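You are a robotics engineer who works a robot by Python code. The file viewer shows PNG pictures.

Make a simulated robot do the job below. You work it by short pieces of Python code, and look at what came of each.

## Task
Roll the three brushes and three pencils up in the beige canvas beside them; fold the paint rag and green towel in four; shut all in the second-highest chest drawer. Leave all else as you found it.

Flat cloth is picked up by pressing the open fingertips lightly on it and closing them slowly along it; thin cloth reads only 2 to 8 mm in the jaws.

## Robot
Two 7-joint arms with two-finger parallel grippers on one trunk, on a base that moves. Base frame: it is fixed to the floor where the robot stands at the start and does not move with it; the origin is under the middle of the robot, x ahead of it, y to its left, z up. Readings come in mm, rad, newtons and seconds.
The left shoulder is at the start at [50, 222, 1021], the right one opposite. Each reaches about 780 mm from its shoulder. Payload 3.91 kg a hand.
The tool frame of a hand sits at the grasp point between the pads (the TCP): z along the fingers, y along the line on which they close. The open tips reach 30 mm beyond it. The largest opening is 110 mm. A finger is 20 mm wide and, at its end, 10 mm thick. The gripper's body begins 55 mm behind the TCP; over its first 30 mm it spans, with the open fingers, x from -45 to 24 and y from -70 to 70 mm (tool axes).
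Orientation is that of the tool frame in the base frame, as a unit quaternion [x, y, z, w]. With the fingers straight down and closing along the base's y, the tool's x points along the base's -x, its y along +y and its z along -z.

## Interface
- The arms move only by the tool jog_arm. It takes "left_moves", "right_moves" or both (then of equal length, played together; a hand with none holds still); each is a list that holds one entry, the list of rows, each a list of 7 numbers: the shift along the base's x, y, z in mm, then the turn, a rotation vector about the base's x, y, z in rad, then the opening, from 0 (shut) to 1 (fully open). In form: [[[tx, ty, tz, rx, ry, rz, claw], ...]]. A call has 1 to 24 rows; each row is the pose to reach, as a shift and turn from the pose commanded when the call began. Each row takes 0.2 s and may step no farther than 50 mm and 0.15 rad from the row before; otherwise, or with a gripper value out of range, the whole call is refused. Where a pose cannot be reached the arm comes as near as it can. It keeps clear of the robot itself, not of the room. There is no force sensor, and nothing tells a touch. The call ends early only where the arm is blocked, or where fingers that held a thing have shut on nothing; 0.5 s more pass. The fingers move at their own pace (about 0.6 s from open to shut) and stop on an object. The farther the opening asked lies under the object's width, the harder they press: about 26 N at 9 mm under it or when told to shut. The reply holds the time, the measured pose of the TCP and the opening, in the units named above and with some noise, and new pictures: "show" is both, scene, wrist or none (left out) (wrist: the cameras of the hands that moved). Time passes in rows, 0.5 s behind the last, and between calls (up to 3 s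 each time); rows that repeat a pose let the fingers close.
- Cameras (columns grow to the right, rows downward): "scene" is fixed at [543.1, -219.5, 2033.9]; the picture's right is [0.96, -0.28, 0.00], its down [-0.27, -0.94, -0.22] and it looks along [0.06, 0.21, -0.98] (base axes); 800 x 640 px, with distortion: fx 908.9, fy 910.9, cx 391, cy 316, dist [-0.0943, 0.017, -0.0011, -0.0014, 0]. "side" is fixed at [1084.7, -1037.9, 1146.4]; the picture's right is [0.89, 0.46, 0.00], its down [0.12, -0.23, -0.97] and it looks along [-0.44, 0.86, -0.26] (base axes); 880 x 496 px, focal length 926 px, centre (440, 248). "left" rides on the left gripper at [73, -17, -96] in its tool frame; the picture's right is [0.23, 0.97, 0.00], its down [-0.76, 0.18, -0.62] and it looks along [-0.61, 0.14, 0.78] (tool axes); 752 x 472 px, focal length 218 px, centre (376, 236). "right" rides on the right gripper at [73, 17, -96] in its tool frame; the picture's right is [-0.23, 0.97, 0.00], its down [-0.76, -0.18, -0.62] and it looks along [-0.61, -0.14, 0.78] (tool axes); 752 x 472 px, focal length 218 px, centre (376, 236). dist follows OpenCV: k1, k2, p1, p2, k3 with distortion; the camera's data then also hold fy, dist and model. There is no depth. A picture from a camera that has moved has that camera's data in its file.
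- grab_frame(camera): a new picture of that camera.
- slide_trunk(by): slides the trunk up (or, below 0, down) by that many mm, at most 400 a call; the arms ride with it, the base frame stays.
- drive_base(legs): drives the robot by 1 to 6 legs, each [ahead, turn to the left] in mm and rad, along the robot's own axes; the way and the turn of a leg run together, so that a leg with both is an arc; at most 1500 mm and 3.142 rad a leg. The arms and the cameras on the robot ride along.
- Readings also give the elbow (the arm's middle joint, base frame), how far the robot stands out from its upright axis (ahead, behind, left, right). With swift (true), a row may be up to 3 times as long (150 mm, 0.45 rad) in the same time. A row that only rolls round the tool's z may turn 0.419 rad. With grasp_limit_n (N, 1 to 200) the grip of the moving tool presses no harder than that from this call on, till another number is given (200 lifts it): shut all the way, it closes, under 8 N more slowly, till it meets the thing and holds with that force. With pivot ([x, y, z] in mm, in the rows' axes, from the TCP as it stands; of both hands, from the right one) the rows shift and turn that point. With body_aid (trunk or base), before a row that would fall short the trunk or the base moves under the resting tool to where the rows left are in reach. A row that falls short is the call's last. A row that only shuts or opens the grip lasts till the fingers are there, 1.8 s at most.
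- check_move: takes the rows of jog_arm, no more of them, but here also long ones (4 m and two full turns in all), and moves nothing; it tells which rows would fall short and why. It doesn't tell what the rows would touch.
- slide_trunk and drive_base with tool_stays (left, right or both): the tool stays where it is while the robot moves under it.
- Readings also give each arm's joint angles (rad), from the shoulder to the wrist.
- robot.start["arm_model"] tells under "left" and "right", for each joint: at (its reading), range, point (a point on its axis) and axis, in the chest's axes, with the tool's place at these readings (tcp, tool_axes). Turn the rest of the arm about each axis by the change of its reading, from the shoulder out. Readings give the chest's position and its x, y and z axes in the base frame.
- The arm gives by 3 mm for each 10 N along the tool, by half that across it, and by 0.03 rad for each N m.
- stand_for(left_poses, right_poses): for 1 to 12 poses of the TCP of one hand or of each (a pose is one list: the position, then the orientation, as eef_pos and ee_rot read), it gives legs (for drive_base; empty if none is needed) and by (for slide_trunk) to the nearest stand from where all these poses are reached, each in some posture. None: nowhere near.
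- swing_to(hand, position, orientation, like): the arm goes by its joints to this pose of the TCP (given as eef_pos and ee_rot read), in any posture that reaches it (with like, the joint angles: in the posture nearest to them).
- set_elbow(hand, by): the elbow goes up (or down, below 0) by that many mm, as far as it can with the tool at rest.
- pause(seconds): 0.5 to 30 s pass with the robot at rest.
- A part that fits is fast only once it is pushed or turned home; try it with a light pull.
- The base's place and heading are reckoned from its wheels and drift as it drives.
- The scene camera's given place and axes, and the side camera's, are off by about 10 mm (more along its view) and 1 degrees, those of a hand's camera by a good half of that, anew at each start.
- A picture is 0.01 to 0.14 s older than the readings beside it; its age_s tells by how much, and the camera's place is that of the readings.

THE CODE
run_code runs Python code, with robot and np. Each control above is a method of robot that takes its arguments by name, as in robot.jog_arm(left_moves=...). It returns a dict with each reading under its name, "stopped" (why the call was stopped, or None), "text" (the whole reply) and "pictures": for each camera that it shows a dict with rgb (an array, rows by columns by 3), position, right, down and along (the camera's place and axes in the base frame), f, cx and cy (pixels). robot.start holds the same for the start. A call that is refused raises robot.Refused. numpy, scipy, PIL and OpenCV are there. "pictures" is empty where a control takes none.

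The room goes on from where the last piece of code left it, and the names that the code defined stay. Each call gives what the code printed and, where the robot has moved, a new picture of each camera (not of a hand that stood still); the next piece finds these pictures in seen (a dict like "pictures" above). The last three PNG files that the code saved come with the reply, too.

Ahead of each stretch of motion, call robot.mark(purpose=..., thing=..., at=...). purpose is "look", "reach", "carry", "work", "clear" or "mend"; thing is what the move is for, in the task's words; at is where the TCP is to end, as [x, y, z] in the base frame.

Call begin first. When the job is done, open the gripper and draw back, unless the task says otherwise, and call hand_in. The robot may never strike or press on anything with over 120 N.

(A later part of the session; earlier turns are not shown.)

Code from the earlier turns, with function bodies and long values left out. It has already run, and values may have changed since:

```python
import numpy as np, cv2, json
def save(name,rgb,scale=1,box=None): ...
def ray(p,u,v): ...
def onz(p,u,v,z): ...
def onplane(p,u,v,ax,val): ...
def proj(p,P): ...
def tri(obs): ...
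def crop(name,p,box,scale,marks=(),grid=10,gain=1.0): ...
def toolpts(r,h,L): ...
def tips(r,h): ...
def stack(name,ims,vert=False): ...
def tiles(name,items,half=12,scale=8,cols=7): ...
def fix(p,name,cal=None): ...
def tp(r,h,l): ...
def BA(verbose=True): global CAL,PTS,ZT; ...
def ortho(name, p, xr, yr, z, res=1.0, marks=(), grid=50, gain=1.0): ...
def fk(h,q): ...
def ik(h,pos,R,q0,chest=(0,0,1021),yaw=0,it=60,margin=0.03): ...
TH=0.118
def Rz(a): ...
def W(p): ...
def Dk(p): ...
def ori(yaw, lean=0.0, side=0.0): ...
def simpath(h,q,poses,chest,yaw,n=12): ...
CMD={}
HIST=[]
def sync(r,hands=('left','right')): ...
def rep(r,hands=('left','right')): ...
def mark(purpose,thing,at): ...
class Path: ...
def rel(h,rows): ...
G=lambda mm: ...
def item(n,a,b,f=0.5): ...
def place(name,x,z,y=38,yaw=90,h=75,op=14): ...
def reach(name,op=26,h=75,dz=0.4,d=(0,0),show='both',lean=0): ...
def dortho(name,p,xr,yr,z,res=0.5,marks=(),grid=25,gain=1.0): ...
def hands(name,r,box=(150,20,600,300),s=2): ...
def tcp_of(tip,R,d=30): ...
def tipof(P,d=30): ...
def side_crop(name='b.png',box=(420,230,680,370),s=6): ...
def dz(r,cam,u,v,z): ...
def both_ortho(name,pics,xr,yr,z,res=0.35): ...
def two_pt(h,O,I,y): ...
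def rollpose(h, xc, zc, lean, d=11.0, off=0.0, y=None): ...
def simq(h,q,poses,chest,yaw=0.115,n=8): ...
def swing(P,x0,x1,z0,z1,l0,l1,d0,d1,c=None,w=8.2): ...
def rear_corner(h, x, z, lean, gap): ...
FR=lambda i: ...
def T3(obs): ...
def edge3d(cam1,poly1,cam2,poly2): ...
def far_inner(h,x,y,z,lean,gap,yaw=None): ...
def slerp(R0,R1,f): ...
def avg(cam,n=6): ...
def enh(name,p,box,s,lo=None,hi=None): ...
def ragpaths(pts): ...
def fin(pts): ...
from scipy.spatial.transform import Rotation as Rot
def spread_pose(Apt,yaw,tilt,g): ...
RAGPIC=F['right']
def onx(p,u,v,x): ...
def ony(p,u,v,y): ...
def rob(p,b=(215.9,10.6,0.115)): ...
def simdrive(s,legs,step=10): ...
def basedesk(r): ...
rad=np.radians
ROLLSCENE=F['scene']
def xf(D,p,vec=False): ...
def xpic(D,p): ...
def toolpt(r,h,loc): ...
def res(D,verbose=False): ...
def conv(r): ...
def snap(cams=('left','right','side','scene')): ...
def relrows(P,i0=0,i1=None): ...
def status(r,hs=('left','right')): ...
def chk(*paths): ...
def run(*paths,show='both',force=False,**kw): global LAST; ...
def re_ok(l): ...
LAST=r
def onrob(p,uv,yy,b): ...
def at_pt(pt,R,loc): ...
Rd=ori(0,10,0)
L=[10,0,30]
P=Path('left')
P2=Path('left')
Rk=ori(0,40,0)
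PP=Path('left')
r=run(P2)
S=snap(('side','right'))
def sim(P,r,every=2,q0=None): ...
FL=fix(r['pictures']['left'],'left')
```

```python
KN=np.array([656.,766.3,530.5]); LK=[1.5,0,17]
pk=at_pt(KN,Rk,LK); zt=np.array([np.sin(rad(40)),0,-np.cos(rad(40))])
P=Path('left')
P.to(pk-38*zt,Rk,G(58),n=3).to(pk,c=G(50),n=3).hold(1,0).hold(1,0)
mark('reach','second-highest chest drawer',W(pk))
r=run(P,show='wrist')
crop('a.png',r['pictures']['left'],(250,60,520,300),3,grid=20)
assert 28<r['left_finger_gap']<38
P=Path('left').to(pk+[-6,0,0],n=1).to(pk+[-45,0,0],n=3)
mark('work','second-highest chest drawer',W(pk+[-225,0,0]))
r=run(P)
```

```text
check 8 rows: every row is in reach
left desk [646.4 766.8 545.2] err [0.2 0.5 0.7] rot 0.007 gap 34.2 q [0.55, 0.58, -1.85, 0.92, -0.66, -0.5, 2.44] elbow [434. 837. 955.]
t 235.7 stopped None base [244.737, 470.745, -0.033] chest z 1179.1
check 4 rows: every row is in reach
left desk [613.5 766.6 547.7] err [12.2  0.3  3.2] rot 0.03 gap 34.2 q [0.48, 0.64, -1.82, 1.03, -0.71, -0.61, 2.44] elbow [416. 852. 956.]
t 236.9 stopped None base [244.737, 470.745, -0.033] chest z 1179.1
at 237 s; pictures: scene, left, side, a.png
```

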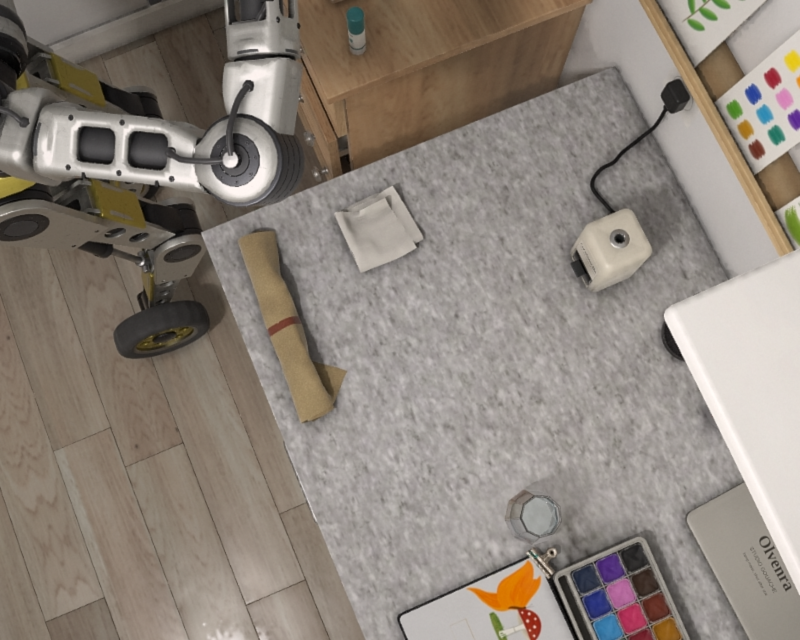

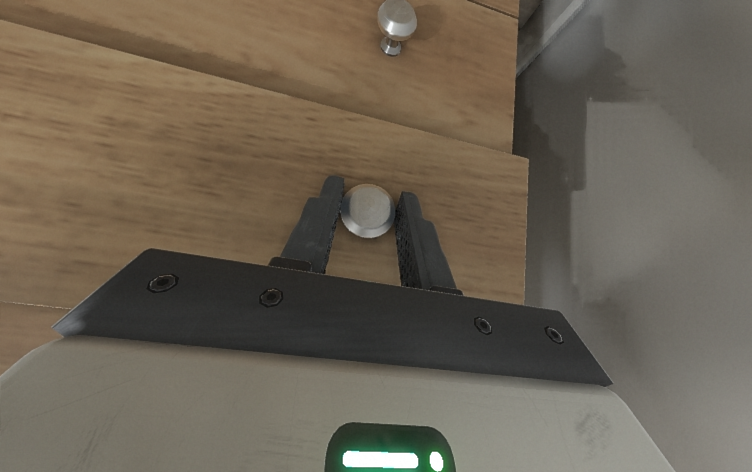

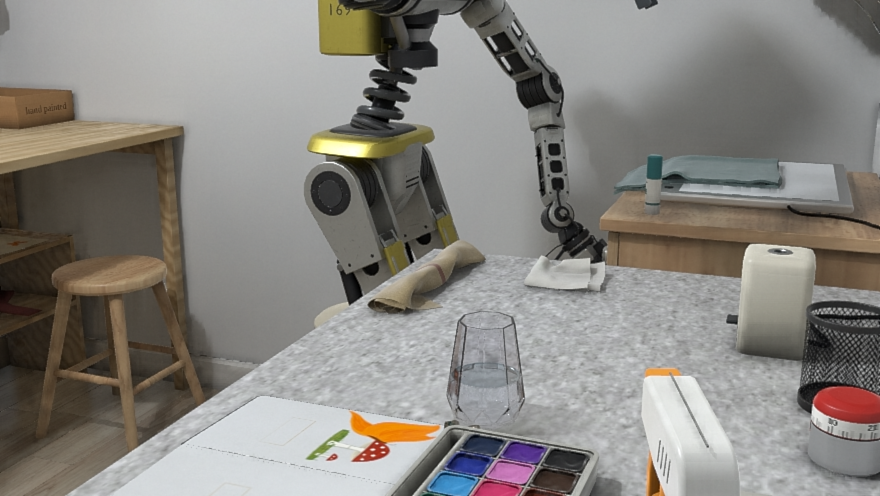

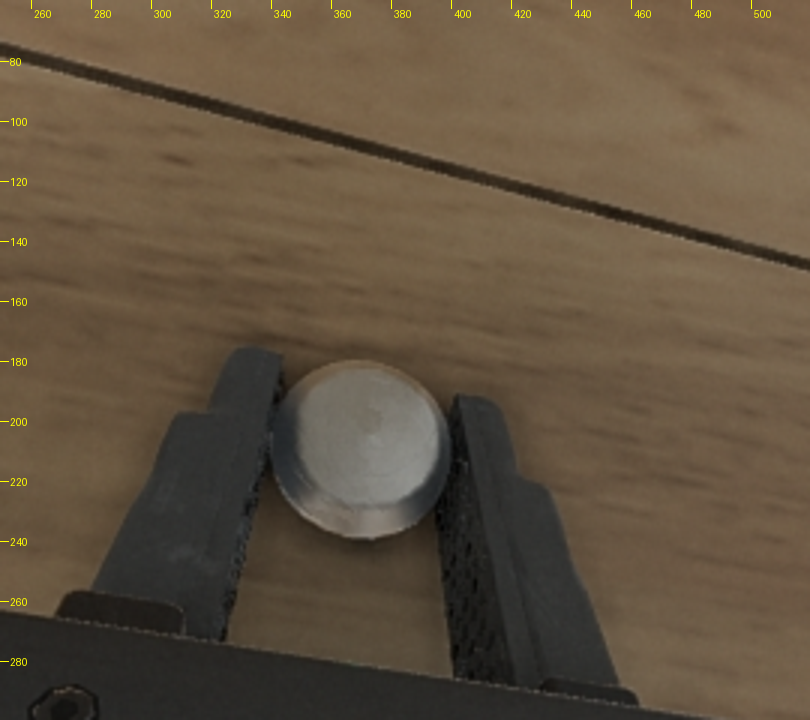

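```python
ims=[]
p0=HIST[-2]['pictures']['left']; p1=HIST[-1]['pictures']['left']
crop('a.png',p0,(310,160,430,260),8); crop('b.png',p1,(310,160,430,260),8)
FL=fix(p1,'left')
for x in (630,640,650,660): print(x,onx(FL,528,158,x),onx(FL,0,302,x))
print(onx(FL,513,154,681))
crop('c.png',r['pictures']['scene'],(280,60,380,190),7)
```

```text
630 [630.  877.2 470.4] [630.  611.8 608.6]
640 [640.  886.8 462.5] [640.  600.6 611.5]
650 [650.  896.4 454.6] [650.  589.5 614.4]
660 [660.  906.  446.7] [660.  578.3 617.3]
[681.  908.6 430.1]
at 237 s; pictures: a.png, b.png, c.png
```

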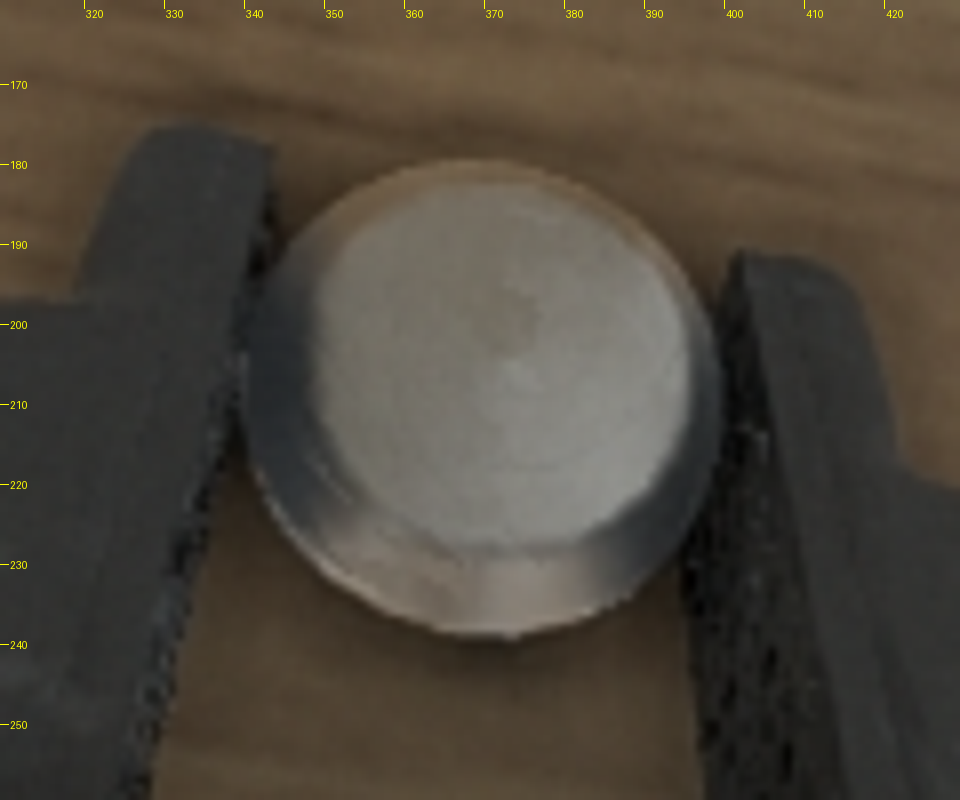

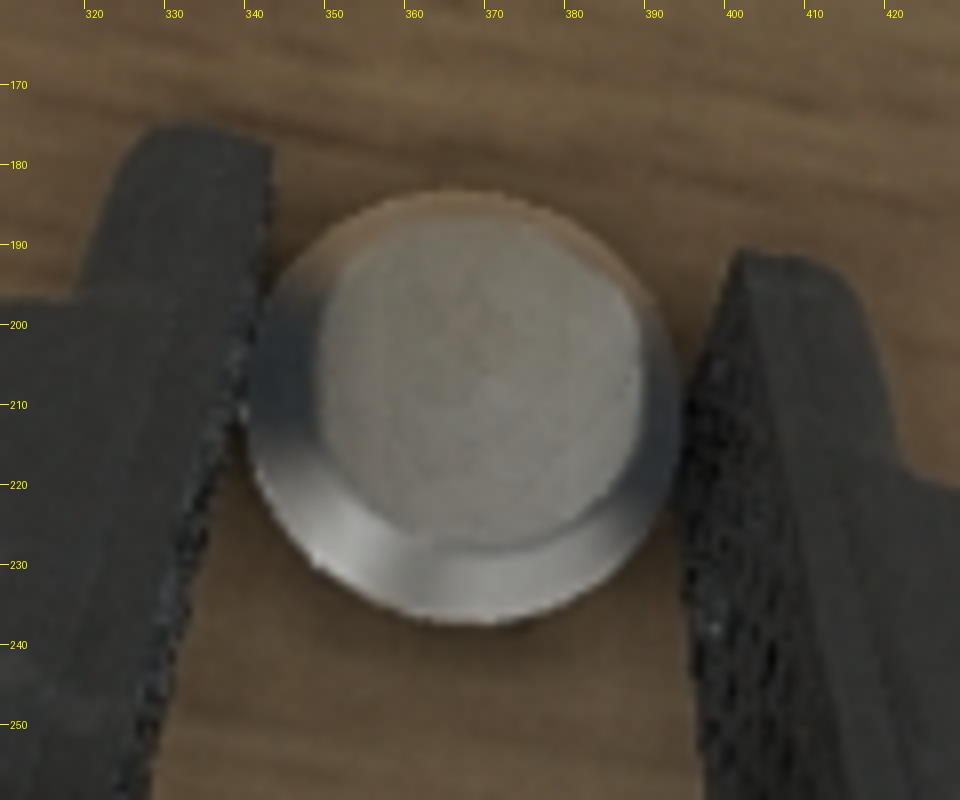

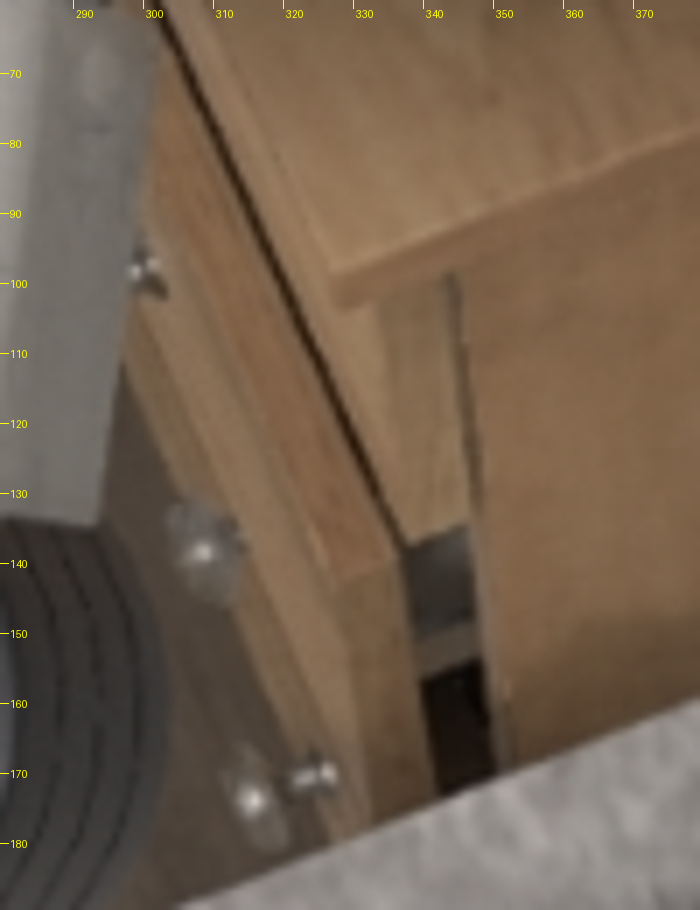

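```python
P=Path('left').to(pk+[-65,0,0],n=5)
try: r=run(P)
except RuntimeError as e: print(e); r=LAST
p1=r['pictures']['left']; crop('b.png',p1,(310,160,430,260),8)
crop('c.png',r['pictures']['scene'],(280,60,380,190),7)
```

```text
check 5 rows: every row is in reach
left desk [595.4 766.5 547.8] err [14.2  0.2  3.3] rot 0.032 gap 34.2 q [0.47, 0.66, -1.85, 1.08, -0.72, -0.66, 2.46] elbow [412. 858. 957.]
t 238.2 stopped None base [244.837, 470.736, -0.034] chest z 1179.2
at 238 s; pictures: scene, left, side, b.png, c.png
```

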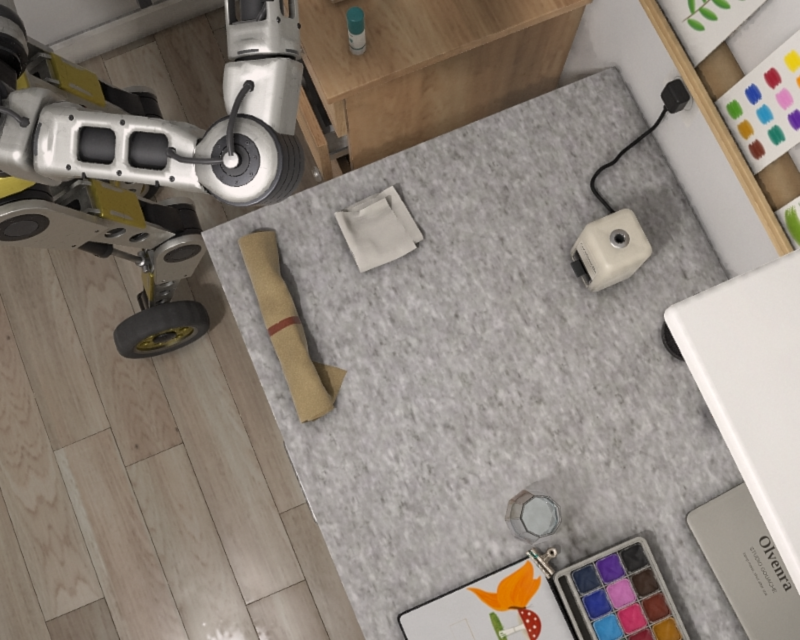

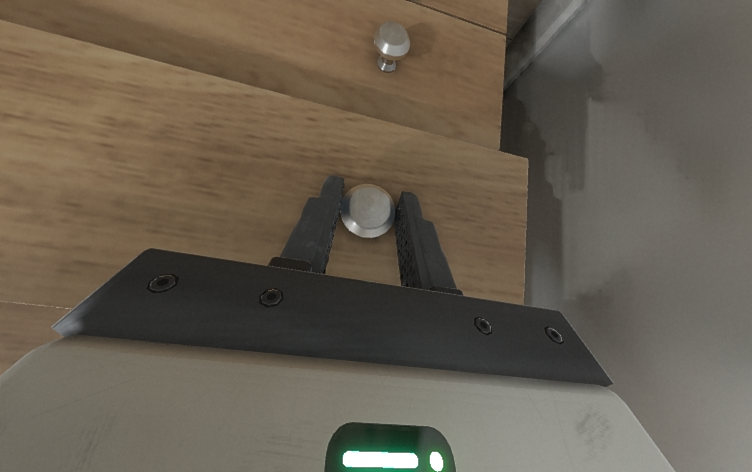

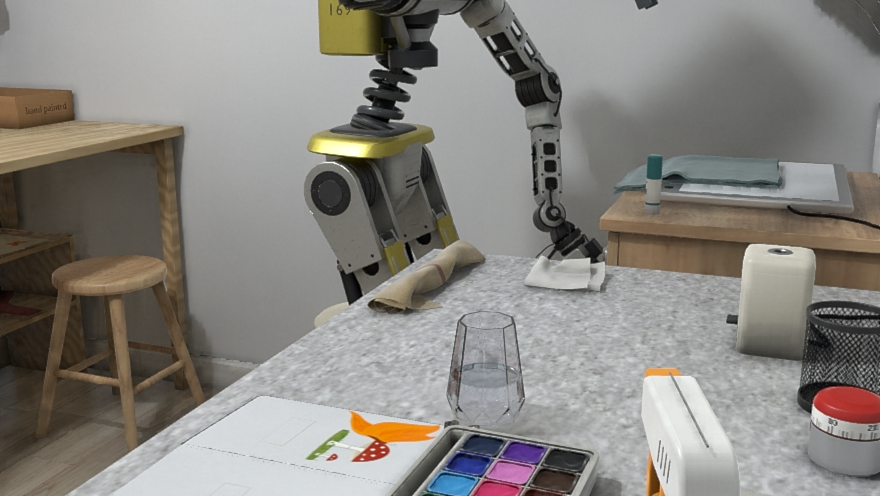

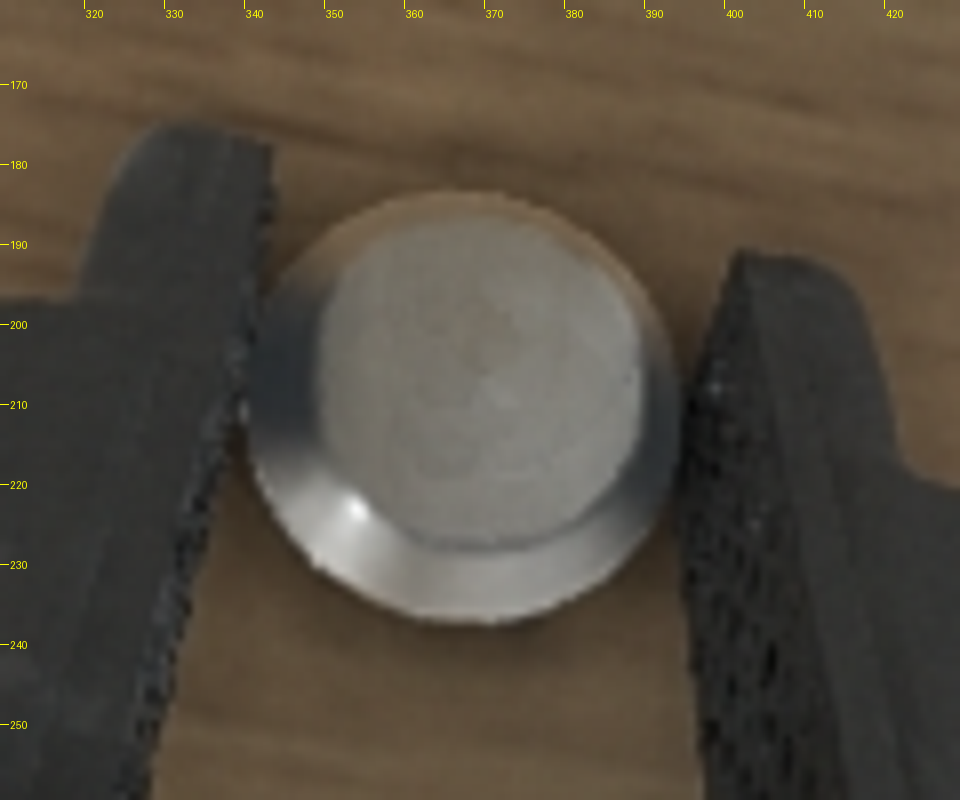

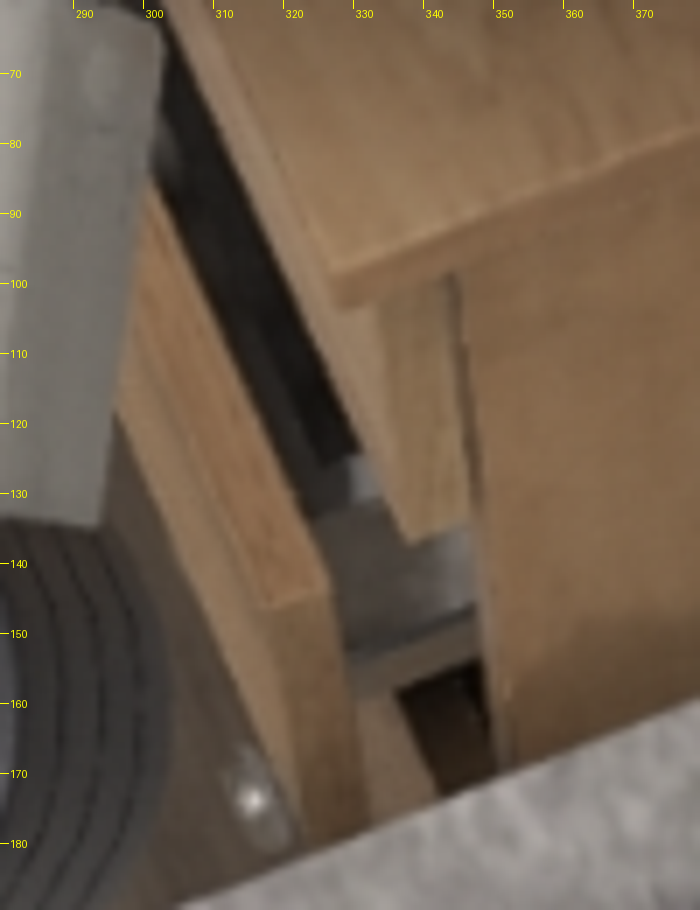

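```python
P=Path('left').to(pk+[-145,0,0],n=10)
r=run(P,show='wrist')
crop('a.png',r['pictures']['left'],(310,160,430,260),5)
assert r['left_finger_gap']>33.5
P=Path('left').to(pk+[-246,0,0],n=12)
r=run(P)
crop('b.png',r['pictures']['left'],(310,160,430,260),5)
crop('c.png',r['pictures']['scene'],(180,0,380,230),5)
```

```text
check 10 rows: every row is in reach
left desk [515.9 766.2 548. ] err [14.7 -0.1  3.5] rot 0.032 gap 34.2 q [0.35, 0.73, -1.87, 1.22, -0.81, -0.83, 2.5] elbow [379. 875. 957.]
t 240.6 stopped None base [244.737, 470.745, -0.033] chest z 1178.6
check 12 rows: every row is in reach
left desk [399.4 766.2 545. ] err [-0.8 -0.1  0.5] rot 0.004 gap 0.0 q [0.15, 0.75, -1.92, 1.27, -0.92, -1.01, 2.58] elbow [333. 880. 950.]
t 243.5 stopped stopped in row 12 (left hand): the held thing left the tool; the commanded pose is now the measured one base [244.538, 470.765, -0.033] chest z 1179.4
['stopped in row 12 (left hand): the held thing left the tool; the commanded pose is now the measured one']
Traceback (most recent call last):
  File "code102", line 6, in <module>
    r=run(P)
  File "code88", line 43, in run
    status(r,[P.h for P in paths]); print(extra); sync(r,[P.h for P in paths]); raise RuntimeError('stopped: %s'%r['stopped'])
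                                                                                ^^^^^^^^^^^^^^^^^^^^^^^^^^^^^^^^^^^^^^^^^^^^^^
RuntimeError: stopped: stopped in row 12 (left hand): the held thing left the tool; the commanded pose is now the measured one
at 244 s; pictures: scene, left, side, a.png
```

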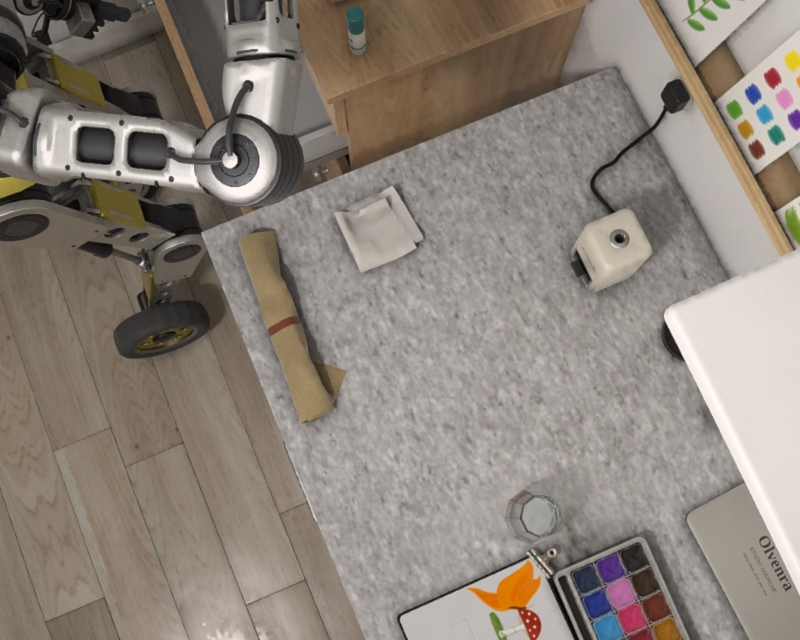

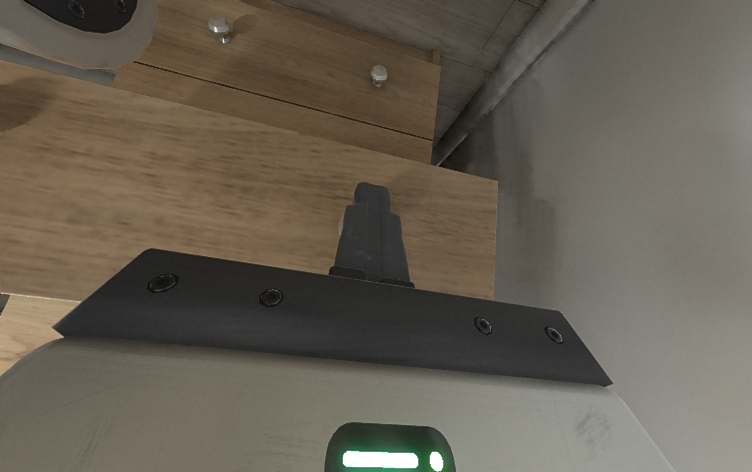

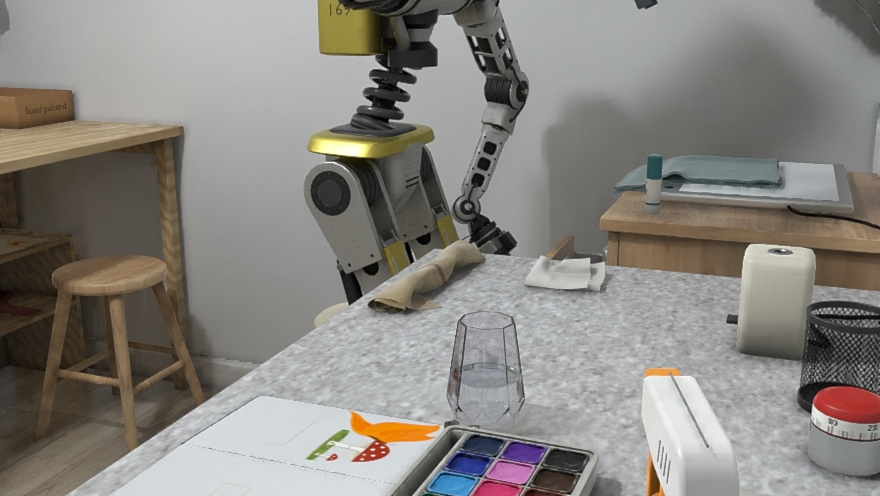

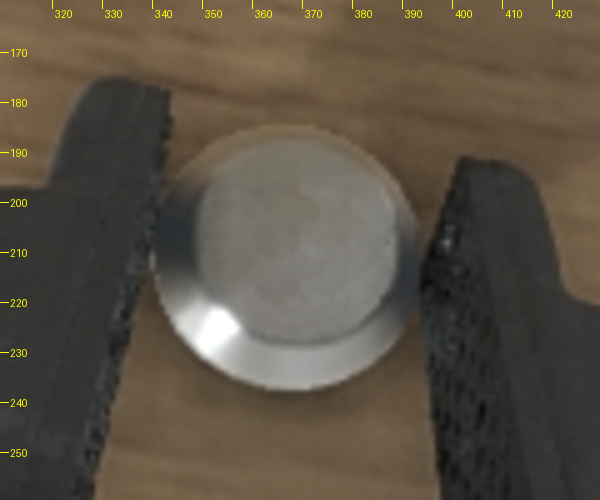

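```python
r=LAST; A={c:avg(c,2) for c in ('side','left','scene','right')}; F={k:fix(A[k],k) for k in A}
print('panel corner',Dk(onz(F['left'],497,181,445)),ony(F['left'],497,181,906))
for uv in [(155,0),(243,212),(165,0),(252,210)]: print(uv,Dk(onz(F['scene'],*uv,616)))
crop('a.png',A['scene'],(140,0,380,230),5)
crop('b.png',A['side'],(520,215,640,275),9)
print('knee',[ony(F['left'],*uv,620).round() for uv in [(157,10),(140,58),(113,70)]])
```

```text
panel corner [485.1 907.6 445. ] [483.  906.  446.3]
(155, 0) [481.5 712.4 616. ]
(243, 212) [484.1 278.  616. ]
(165, 0) [497.9 705.  616. ]
(252, 210) [499.1 275.3 616. ]
knee [array([416., 620., 433.]), array([419., 620., 467.]), array([410., 620., 485.])]
at 244 s; pictures: a.png, b.png
```

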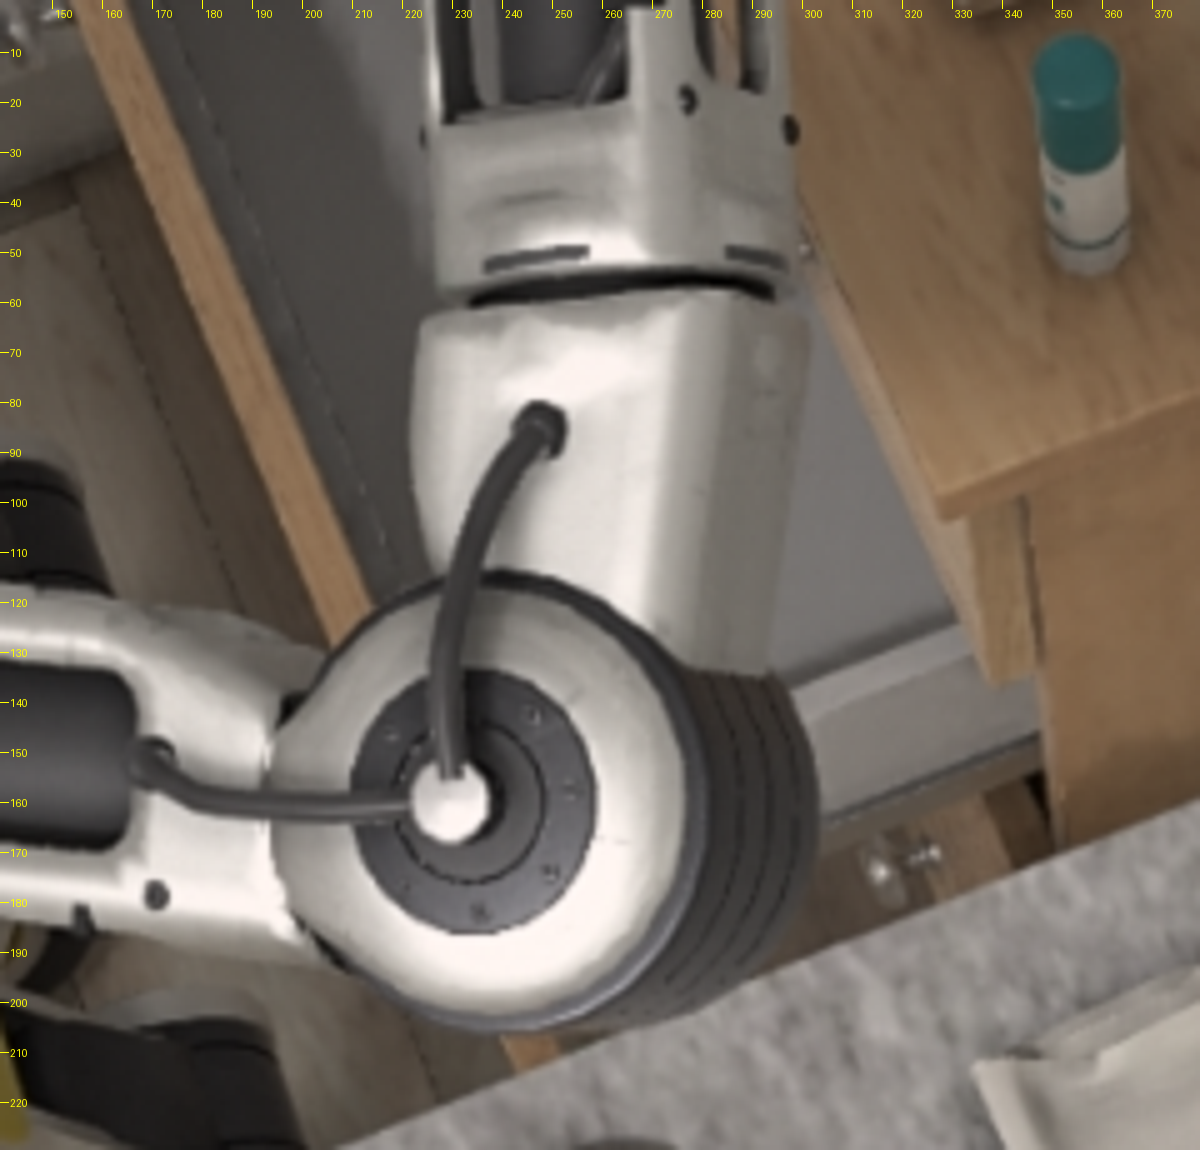

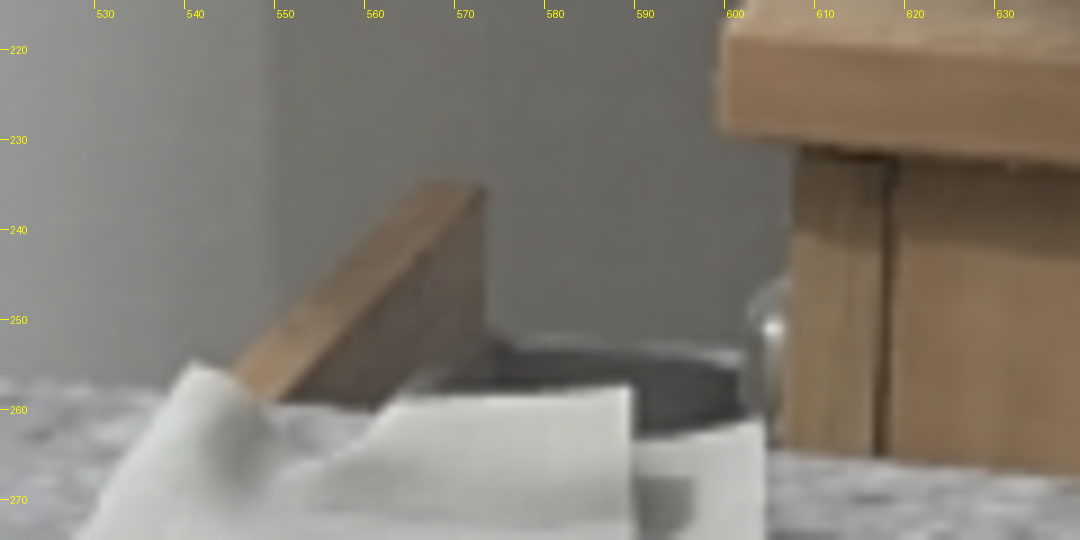

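```python
CMD['left']['c']=0.0
PL=Path('left').to(np.array([578,715,830.]),ori(-65,6,6),G(40),n=10,via=[(405,760,660),(480,735,760)])
PR=Path('right').to(np.array([735,470,1040.]),ori(60,8,10),G(60),n=10)
PL2=Path('left'); PL2.p,PL2.R,PL2.c=PL.p.copy(),PL.R,PL.c
PR2=Path('right'); PR2.p,PR2.R,PR2.c=PR.p.copy(),PR.R,PR.c
RT={'left':ori(-90,0,10),'right':ori(90,0,18)}
PL2.to(tcp_of(np.array([781,755,900.]),RT['left']),RT['left'],G(64),n=8,via=[(600,720,930),(690,740,945)])
PR2.to(tcp_of(np.array([781,572,900.]),RT['right']),RT['right'],G(64),n=8)
for a,b_ in ((PL,PL2),(PR,PR2)):
    PP=Path(a.h); PP.rows=a.rows+b_.rows+[(tcp_of(np.array([781,755 if a.h=='left' else 572,827.]),RT[a.h]),RT[a.h],0)]*2; sim(PP,r)
print([ (p+ (Rot.from_rotvec([0,0,-TH])*R).apply([0,0,30])).round().tolist() for p,R,c in PL.rows+PL2.rows])
print(chk(PL,PR))
```

```text
[411. 760. 614.] 0.0 [0.32, 0.99, -1.98, 1.72, -0.74, -0.97, 2.1] elbow [356.0, 929.0, 1007.0]
[438. 751. 678.] 0.0 [0.56, 1.16, -2.04, 2.04, -0.41, -0.92, 1.58] elbow [372.0, 956.0, 1059.0]
[477. 739. 736.] 0.0 [0.87, 1.23, -2.08, 2.23, 0.07, -0.94, 1.03] elbow [389.0, 965.0, 1098.0]
[524. 727. 786.] 0.0 [1.16, 1.2, -2.05, 2.28, 0.58, -1.07, 0.55] elbow [419.0, 960.0, 1121.0]
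[578. 715. 830.] 0.0 [1.38, 1.06, -1.99, 2.18, 0.99, -1.23, 0.18] elbow [463.0, 939.0, 1141.0]
[604. 721. 888.] 0.1 [1.53, 1.08, -1.92, 2.17, 1.21, -1.35, -0.06] elbow [463.0, 942.0, 1167.0]
[656. 731. 924.] 0.1 [1.62, 1.02, -1.87, 1.98, 1.38, -1.42, -0.33] elbow [479.0, 930.0, 1183.0]
[718. 741. 935.] 0.1 [1.64, 0.89, -1.85, 1.69, 1.46, -1.44, -0.62] elbow [508.0, 905.0, 1187.0]
[781. 750. 930.] 0.2 [1.6, 0.71, -1.84, 1.32, 1.51, -1.44, -0.92] elbow [542.0, 866.0, 1181.0]
[781. 750. 857.] 0.1 [1.47, 0.66, -1.87, 1.23, 1.47, -1.3, -0.92] elbow [548.0, 853.0, 1148.0]
[ 719.  351. 1135.] 0.0 [1.69, 0.58, -1.28, 1.8, 1.4, -1.7, 0.96] elbow [536.0, 93.0, 1216.0]
[ 723.  381. 1112.] 0.0 [1.65, 0.52, -1.3, 1.75, 1.41, -1.64, 0.77] elbow [547.0, 110.0, 1205.0]
[ 727.  411. 1088.] 0.0 [1.61, 0.44, -1.33, 1.67, 1.42, -1.59, 0.57] elbow [558.0, 131.0, 1195.0]
[ 731.  440. 1064.] 0.0 [1.57, 0.35, -1.35, 1.57, 1.44, -1.56, 0.35] elbow [568.0, 156.0, 1184.0]
[ 735.  470. 1040.] 0.1 [1.54, 0.25, -1.38, 1.44, 1.46, -1.54, 0.12] elbow [576.0, 186.0, 1175.0]
[ 747.  493. 1012.] 0.0 [1.49, 0.18, -1.4, 1.33, 1.45, -1.46, -0.06] elbow [579.0, 207.0, 1159.0]
[758. 516. 984.] 0.1 [1.44, 0.09, -1.41, 1.18, 1.46, -1.4, -0.27] elbow [580.0, 231.0, 1145.0]
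[770. 540. 956.] 0.1 [1.4, -0.01, -1.41, 0.99, 1.47, -1.35, -0.5] elbow [578.0, 263.0, 1132.0]
[781. 563. 929.] 0.2 [1.36, -0.16, -1.4, 0.72, 1.5, -1.32, -0.78] elbow [572.0, 305.0, 1122.0]
[781. 563. 856.] 0.2 [1.25, -0.24, -1.43, 0.52, 1.48, -1.2, -0.91] elbow [558.0, 329.0, 1091.0]
[[421.0, 763.0, 556.0], [428.0, 759.0, 589.0], [438.0, 755.0, 621.0], [451.0, 749.0, 651.0], [468.0, 744.0, 680.0], [486.0, 739.0, 707.0], [508.0, 733.0, 733.0], [530.0, 728.0, 757.0], [555.0, 723.0, 779.0], [581.0, 718.0, 800.0], [591.0, 721.0, 831.0], [607.0, 724.0, 858.0], [629.0, 729.0, 880.0], [657.0, 735.0, 894.0], [687.0, 741.0, 902.0], [718.0, 746.0, 905.0], [750.0, 751.0, 904.0], [781.0, 755.0, 900.0]]
check 10 rows: every row is in reach
True
at 244 s; pictures: scene, side
```

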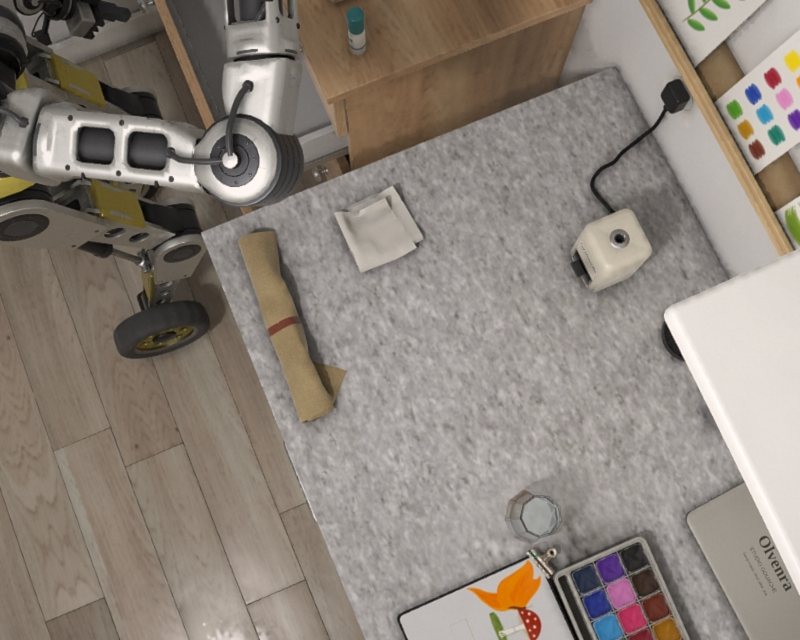

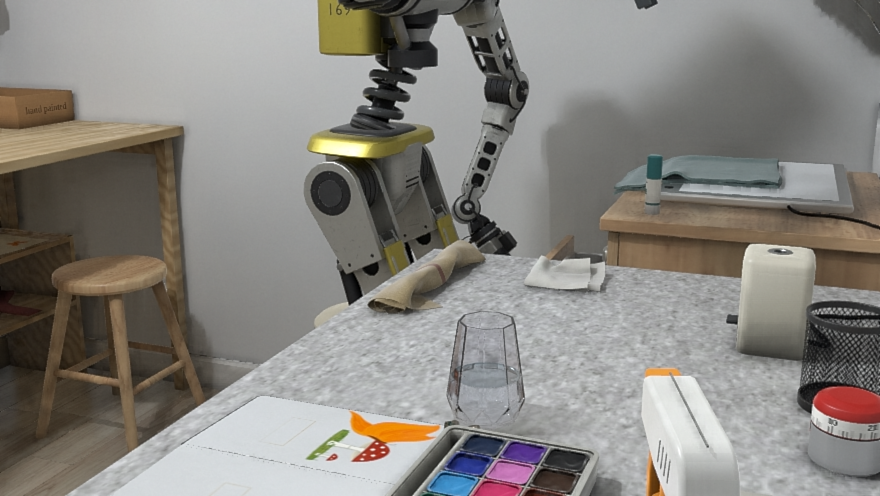

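```python
mark('reach','green towel',W(np.array([781,750,857])))
r=run(PL,PR)
F={k:fix(p,k) for k,p in r['pictures'].items()}; DRW=F
save('a.png',r['pictures']['left']['rgb'],2)
```

```text
check 10 rows: every row is in reach
left desk [578.1 714.9 830.5] err [ 0.1 -0.1  0.5] rot 0.002 gap 40.0 q [1.36, 1.06, -1.97, 2.18, 0.99, -1.24, 0.17] elbow [ 462.  939. 1138.]
right desk [ 734.9  470.1 1040.9] err [-0.1  0.1  0.9] rot 0.003 gap 61.2 q [1.53, 0.24, -1.36, 1.44, 1.45, -1.55, 0.11] elbow [ 576.  187. 1171.]
t 246.3 stopped None base [244.737, 470.745, -0.033] chest z 1178.8
at 246 s; pictures: scene, right, left, side, a.png
```

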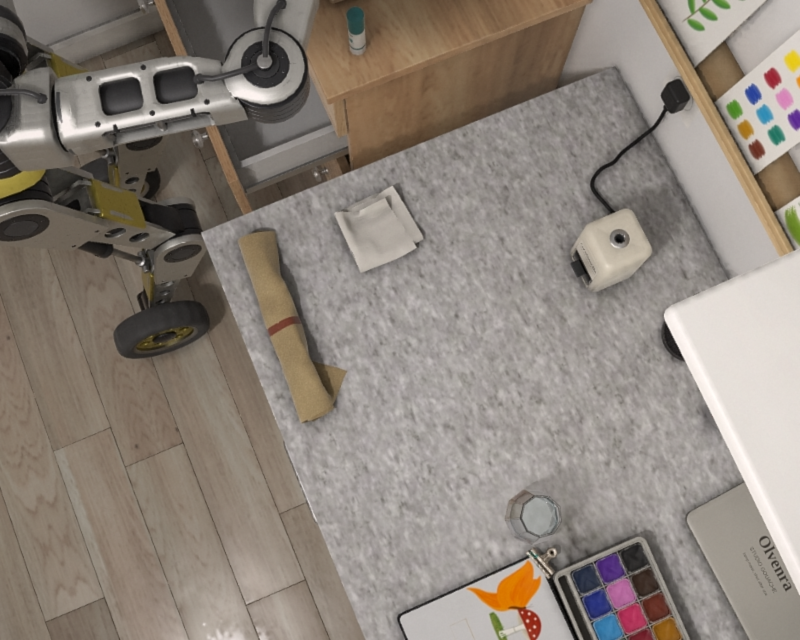

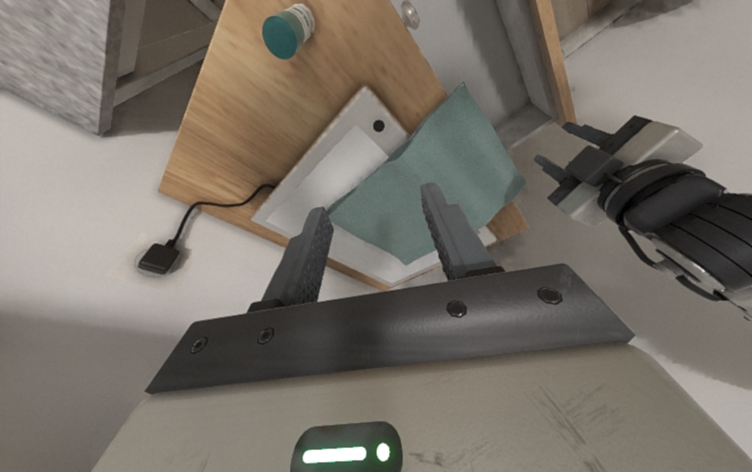

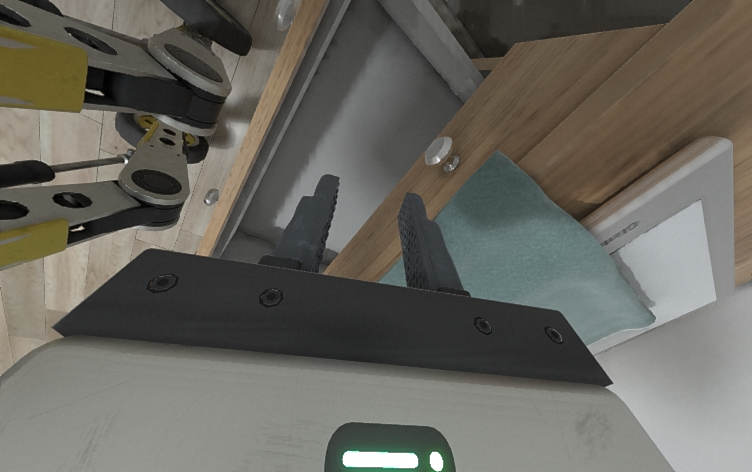

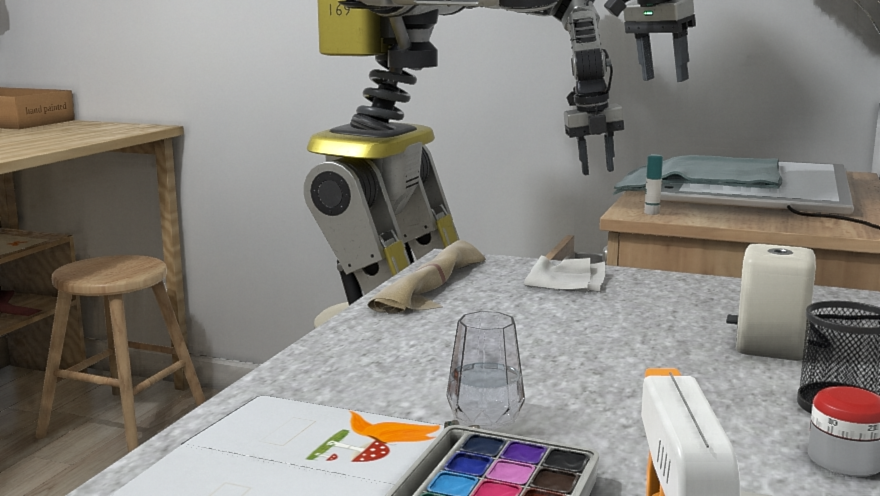

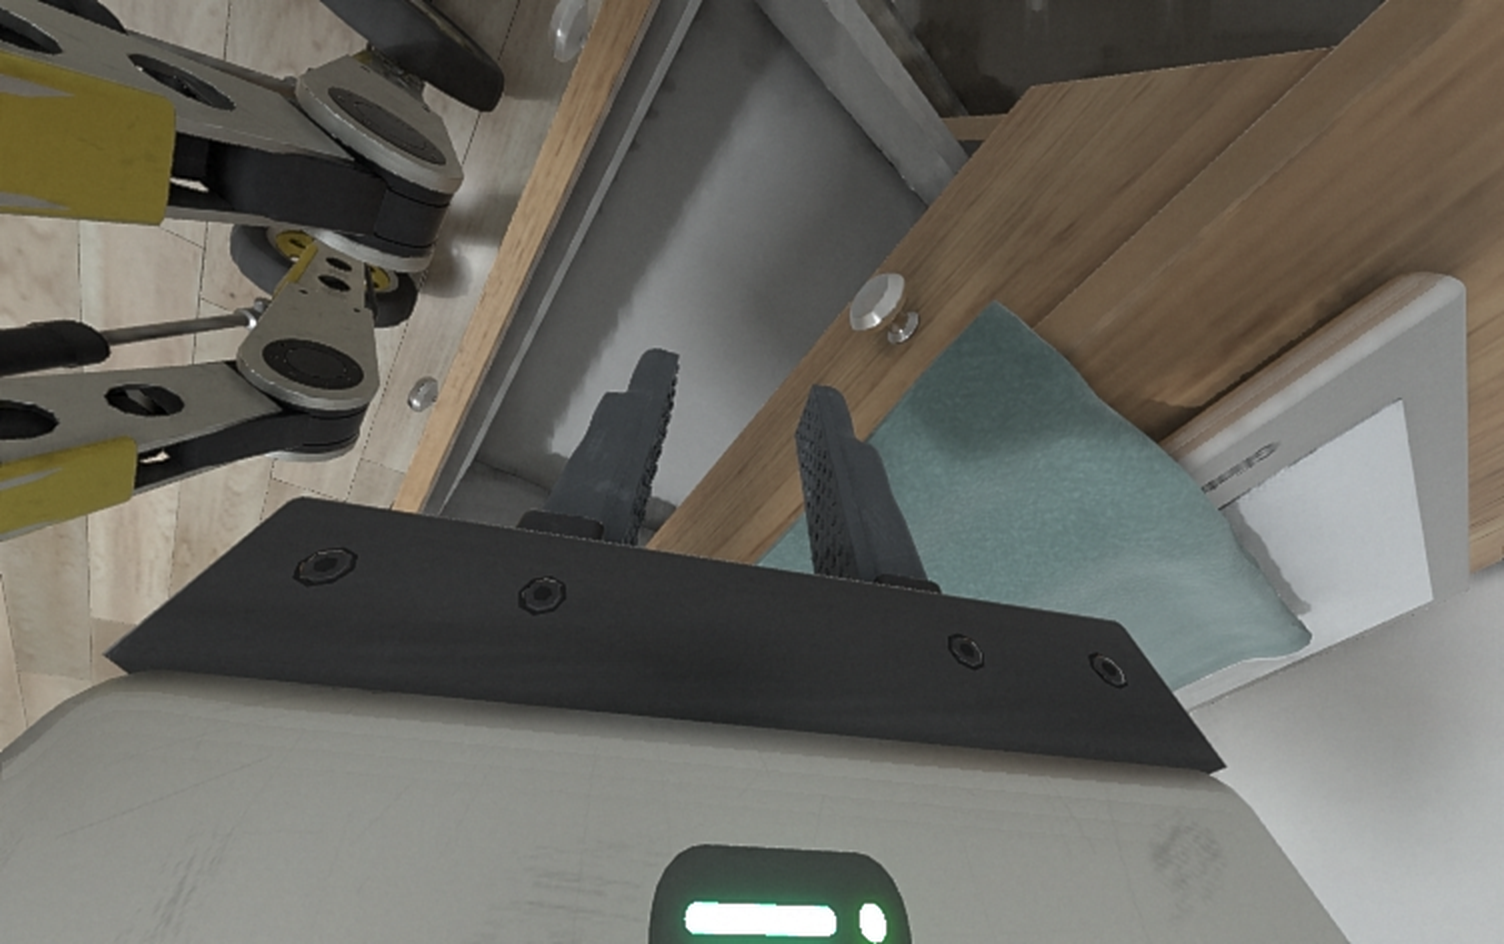

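```python
A={c:avg(c,3) for c in ('side','left','scene','right')}; F={k:fix(A[k],k) for k in A}; DRW=F
enh('a.png',A['right'],(430,0,600,200),6,40,170)
enh('b.png',A['left'],(190,0,520,280),4,30,170)
enh('c.png',A['scene'],(150,0,360,220),5,30,170)
```

```text
at 246 s; pictures: a.png, b.png, c.png
```

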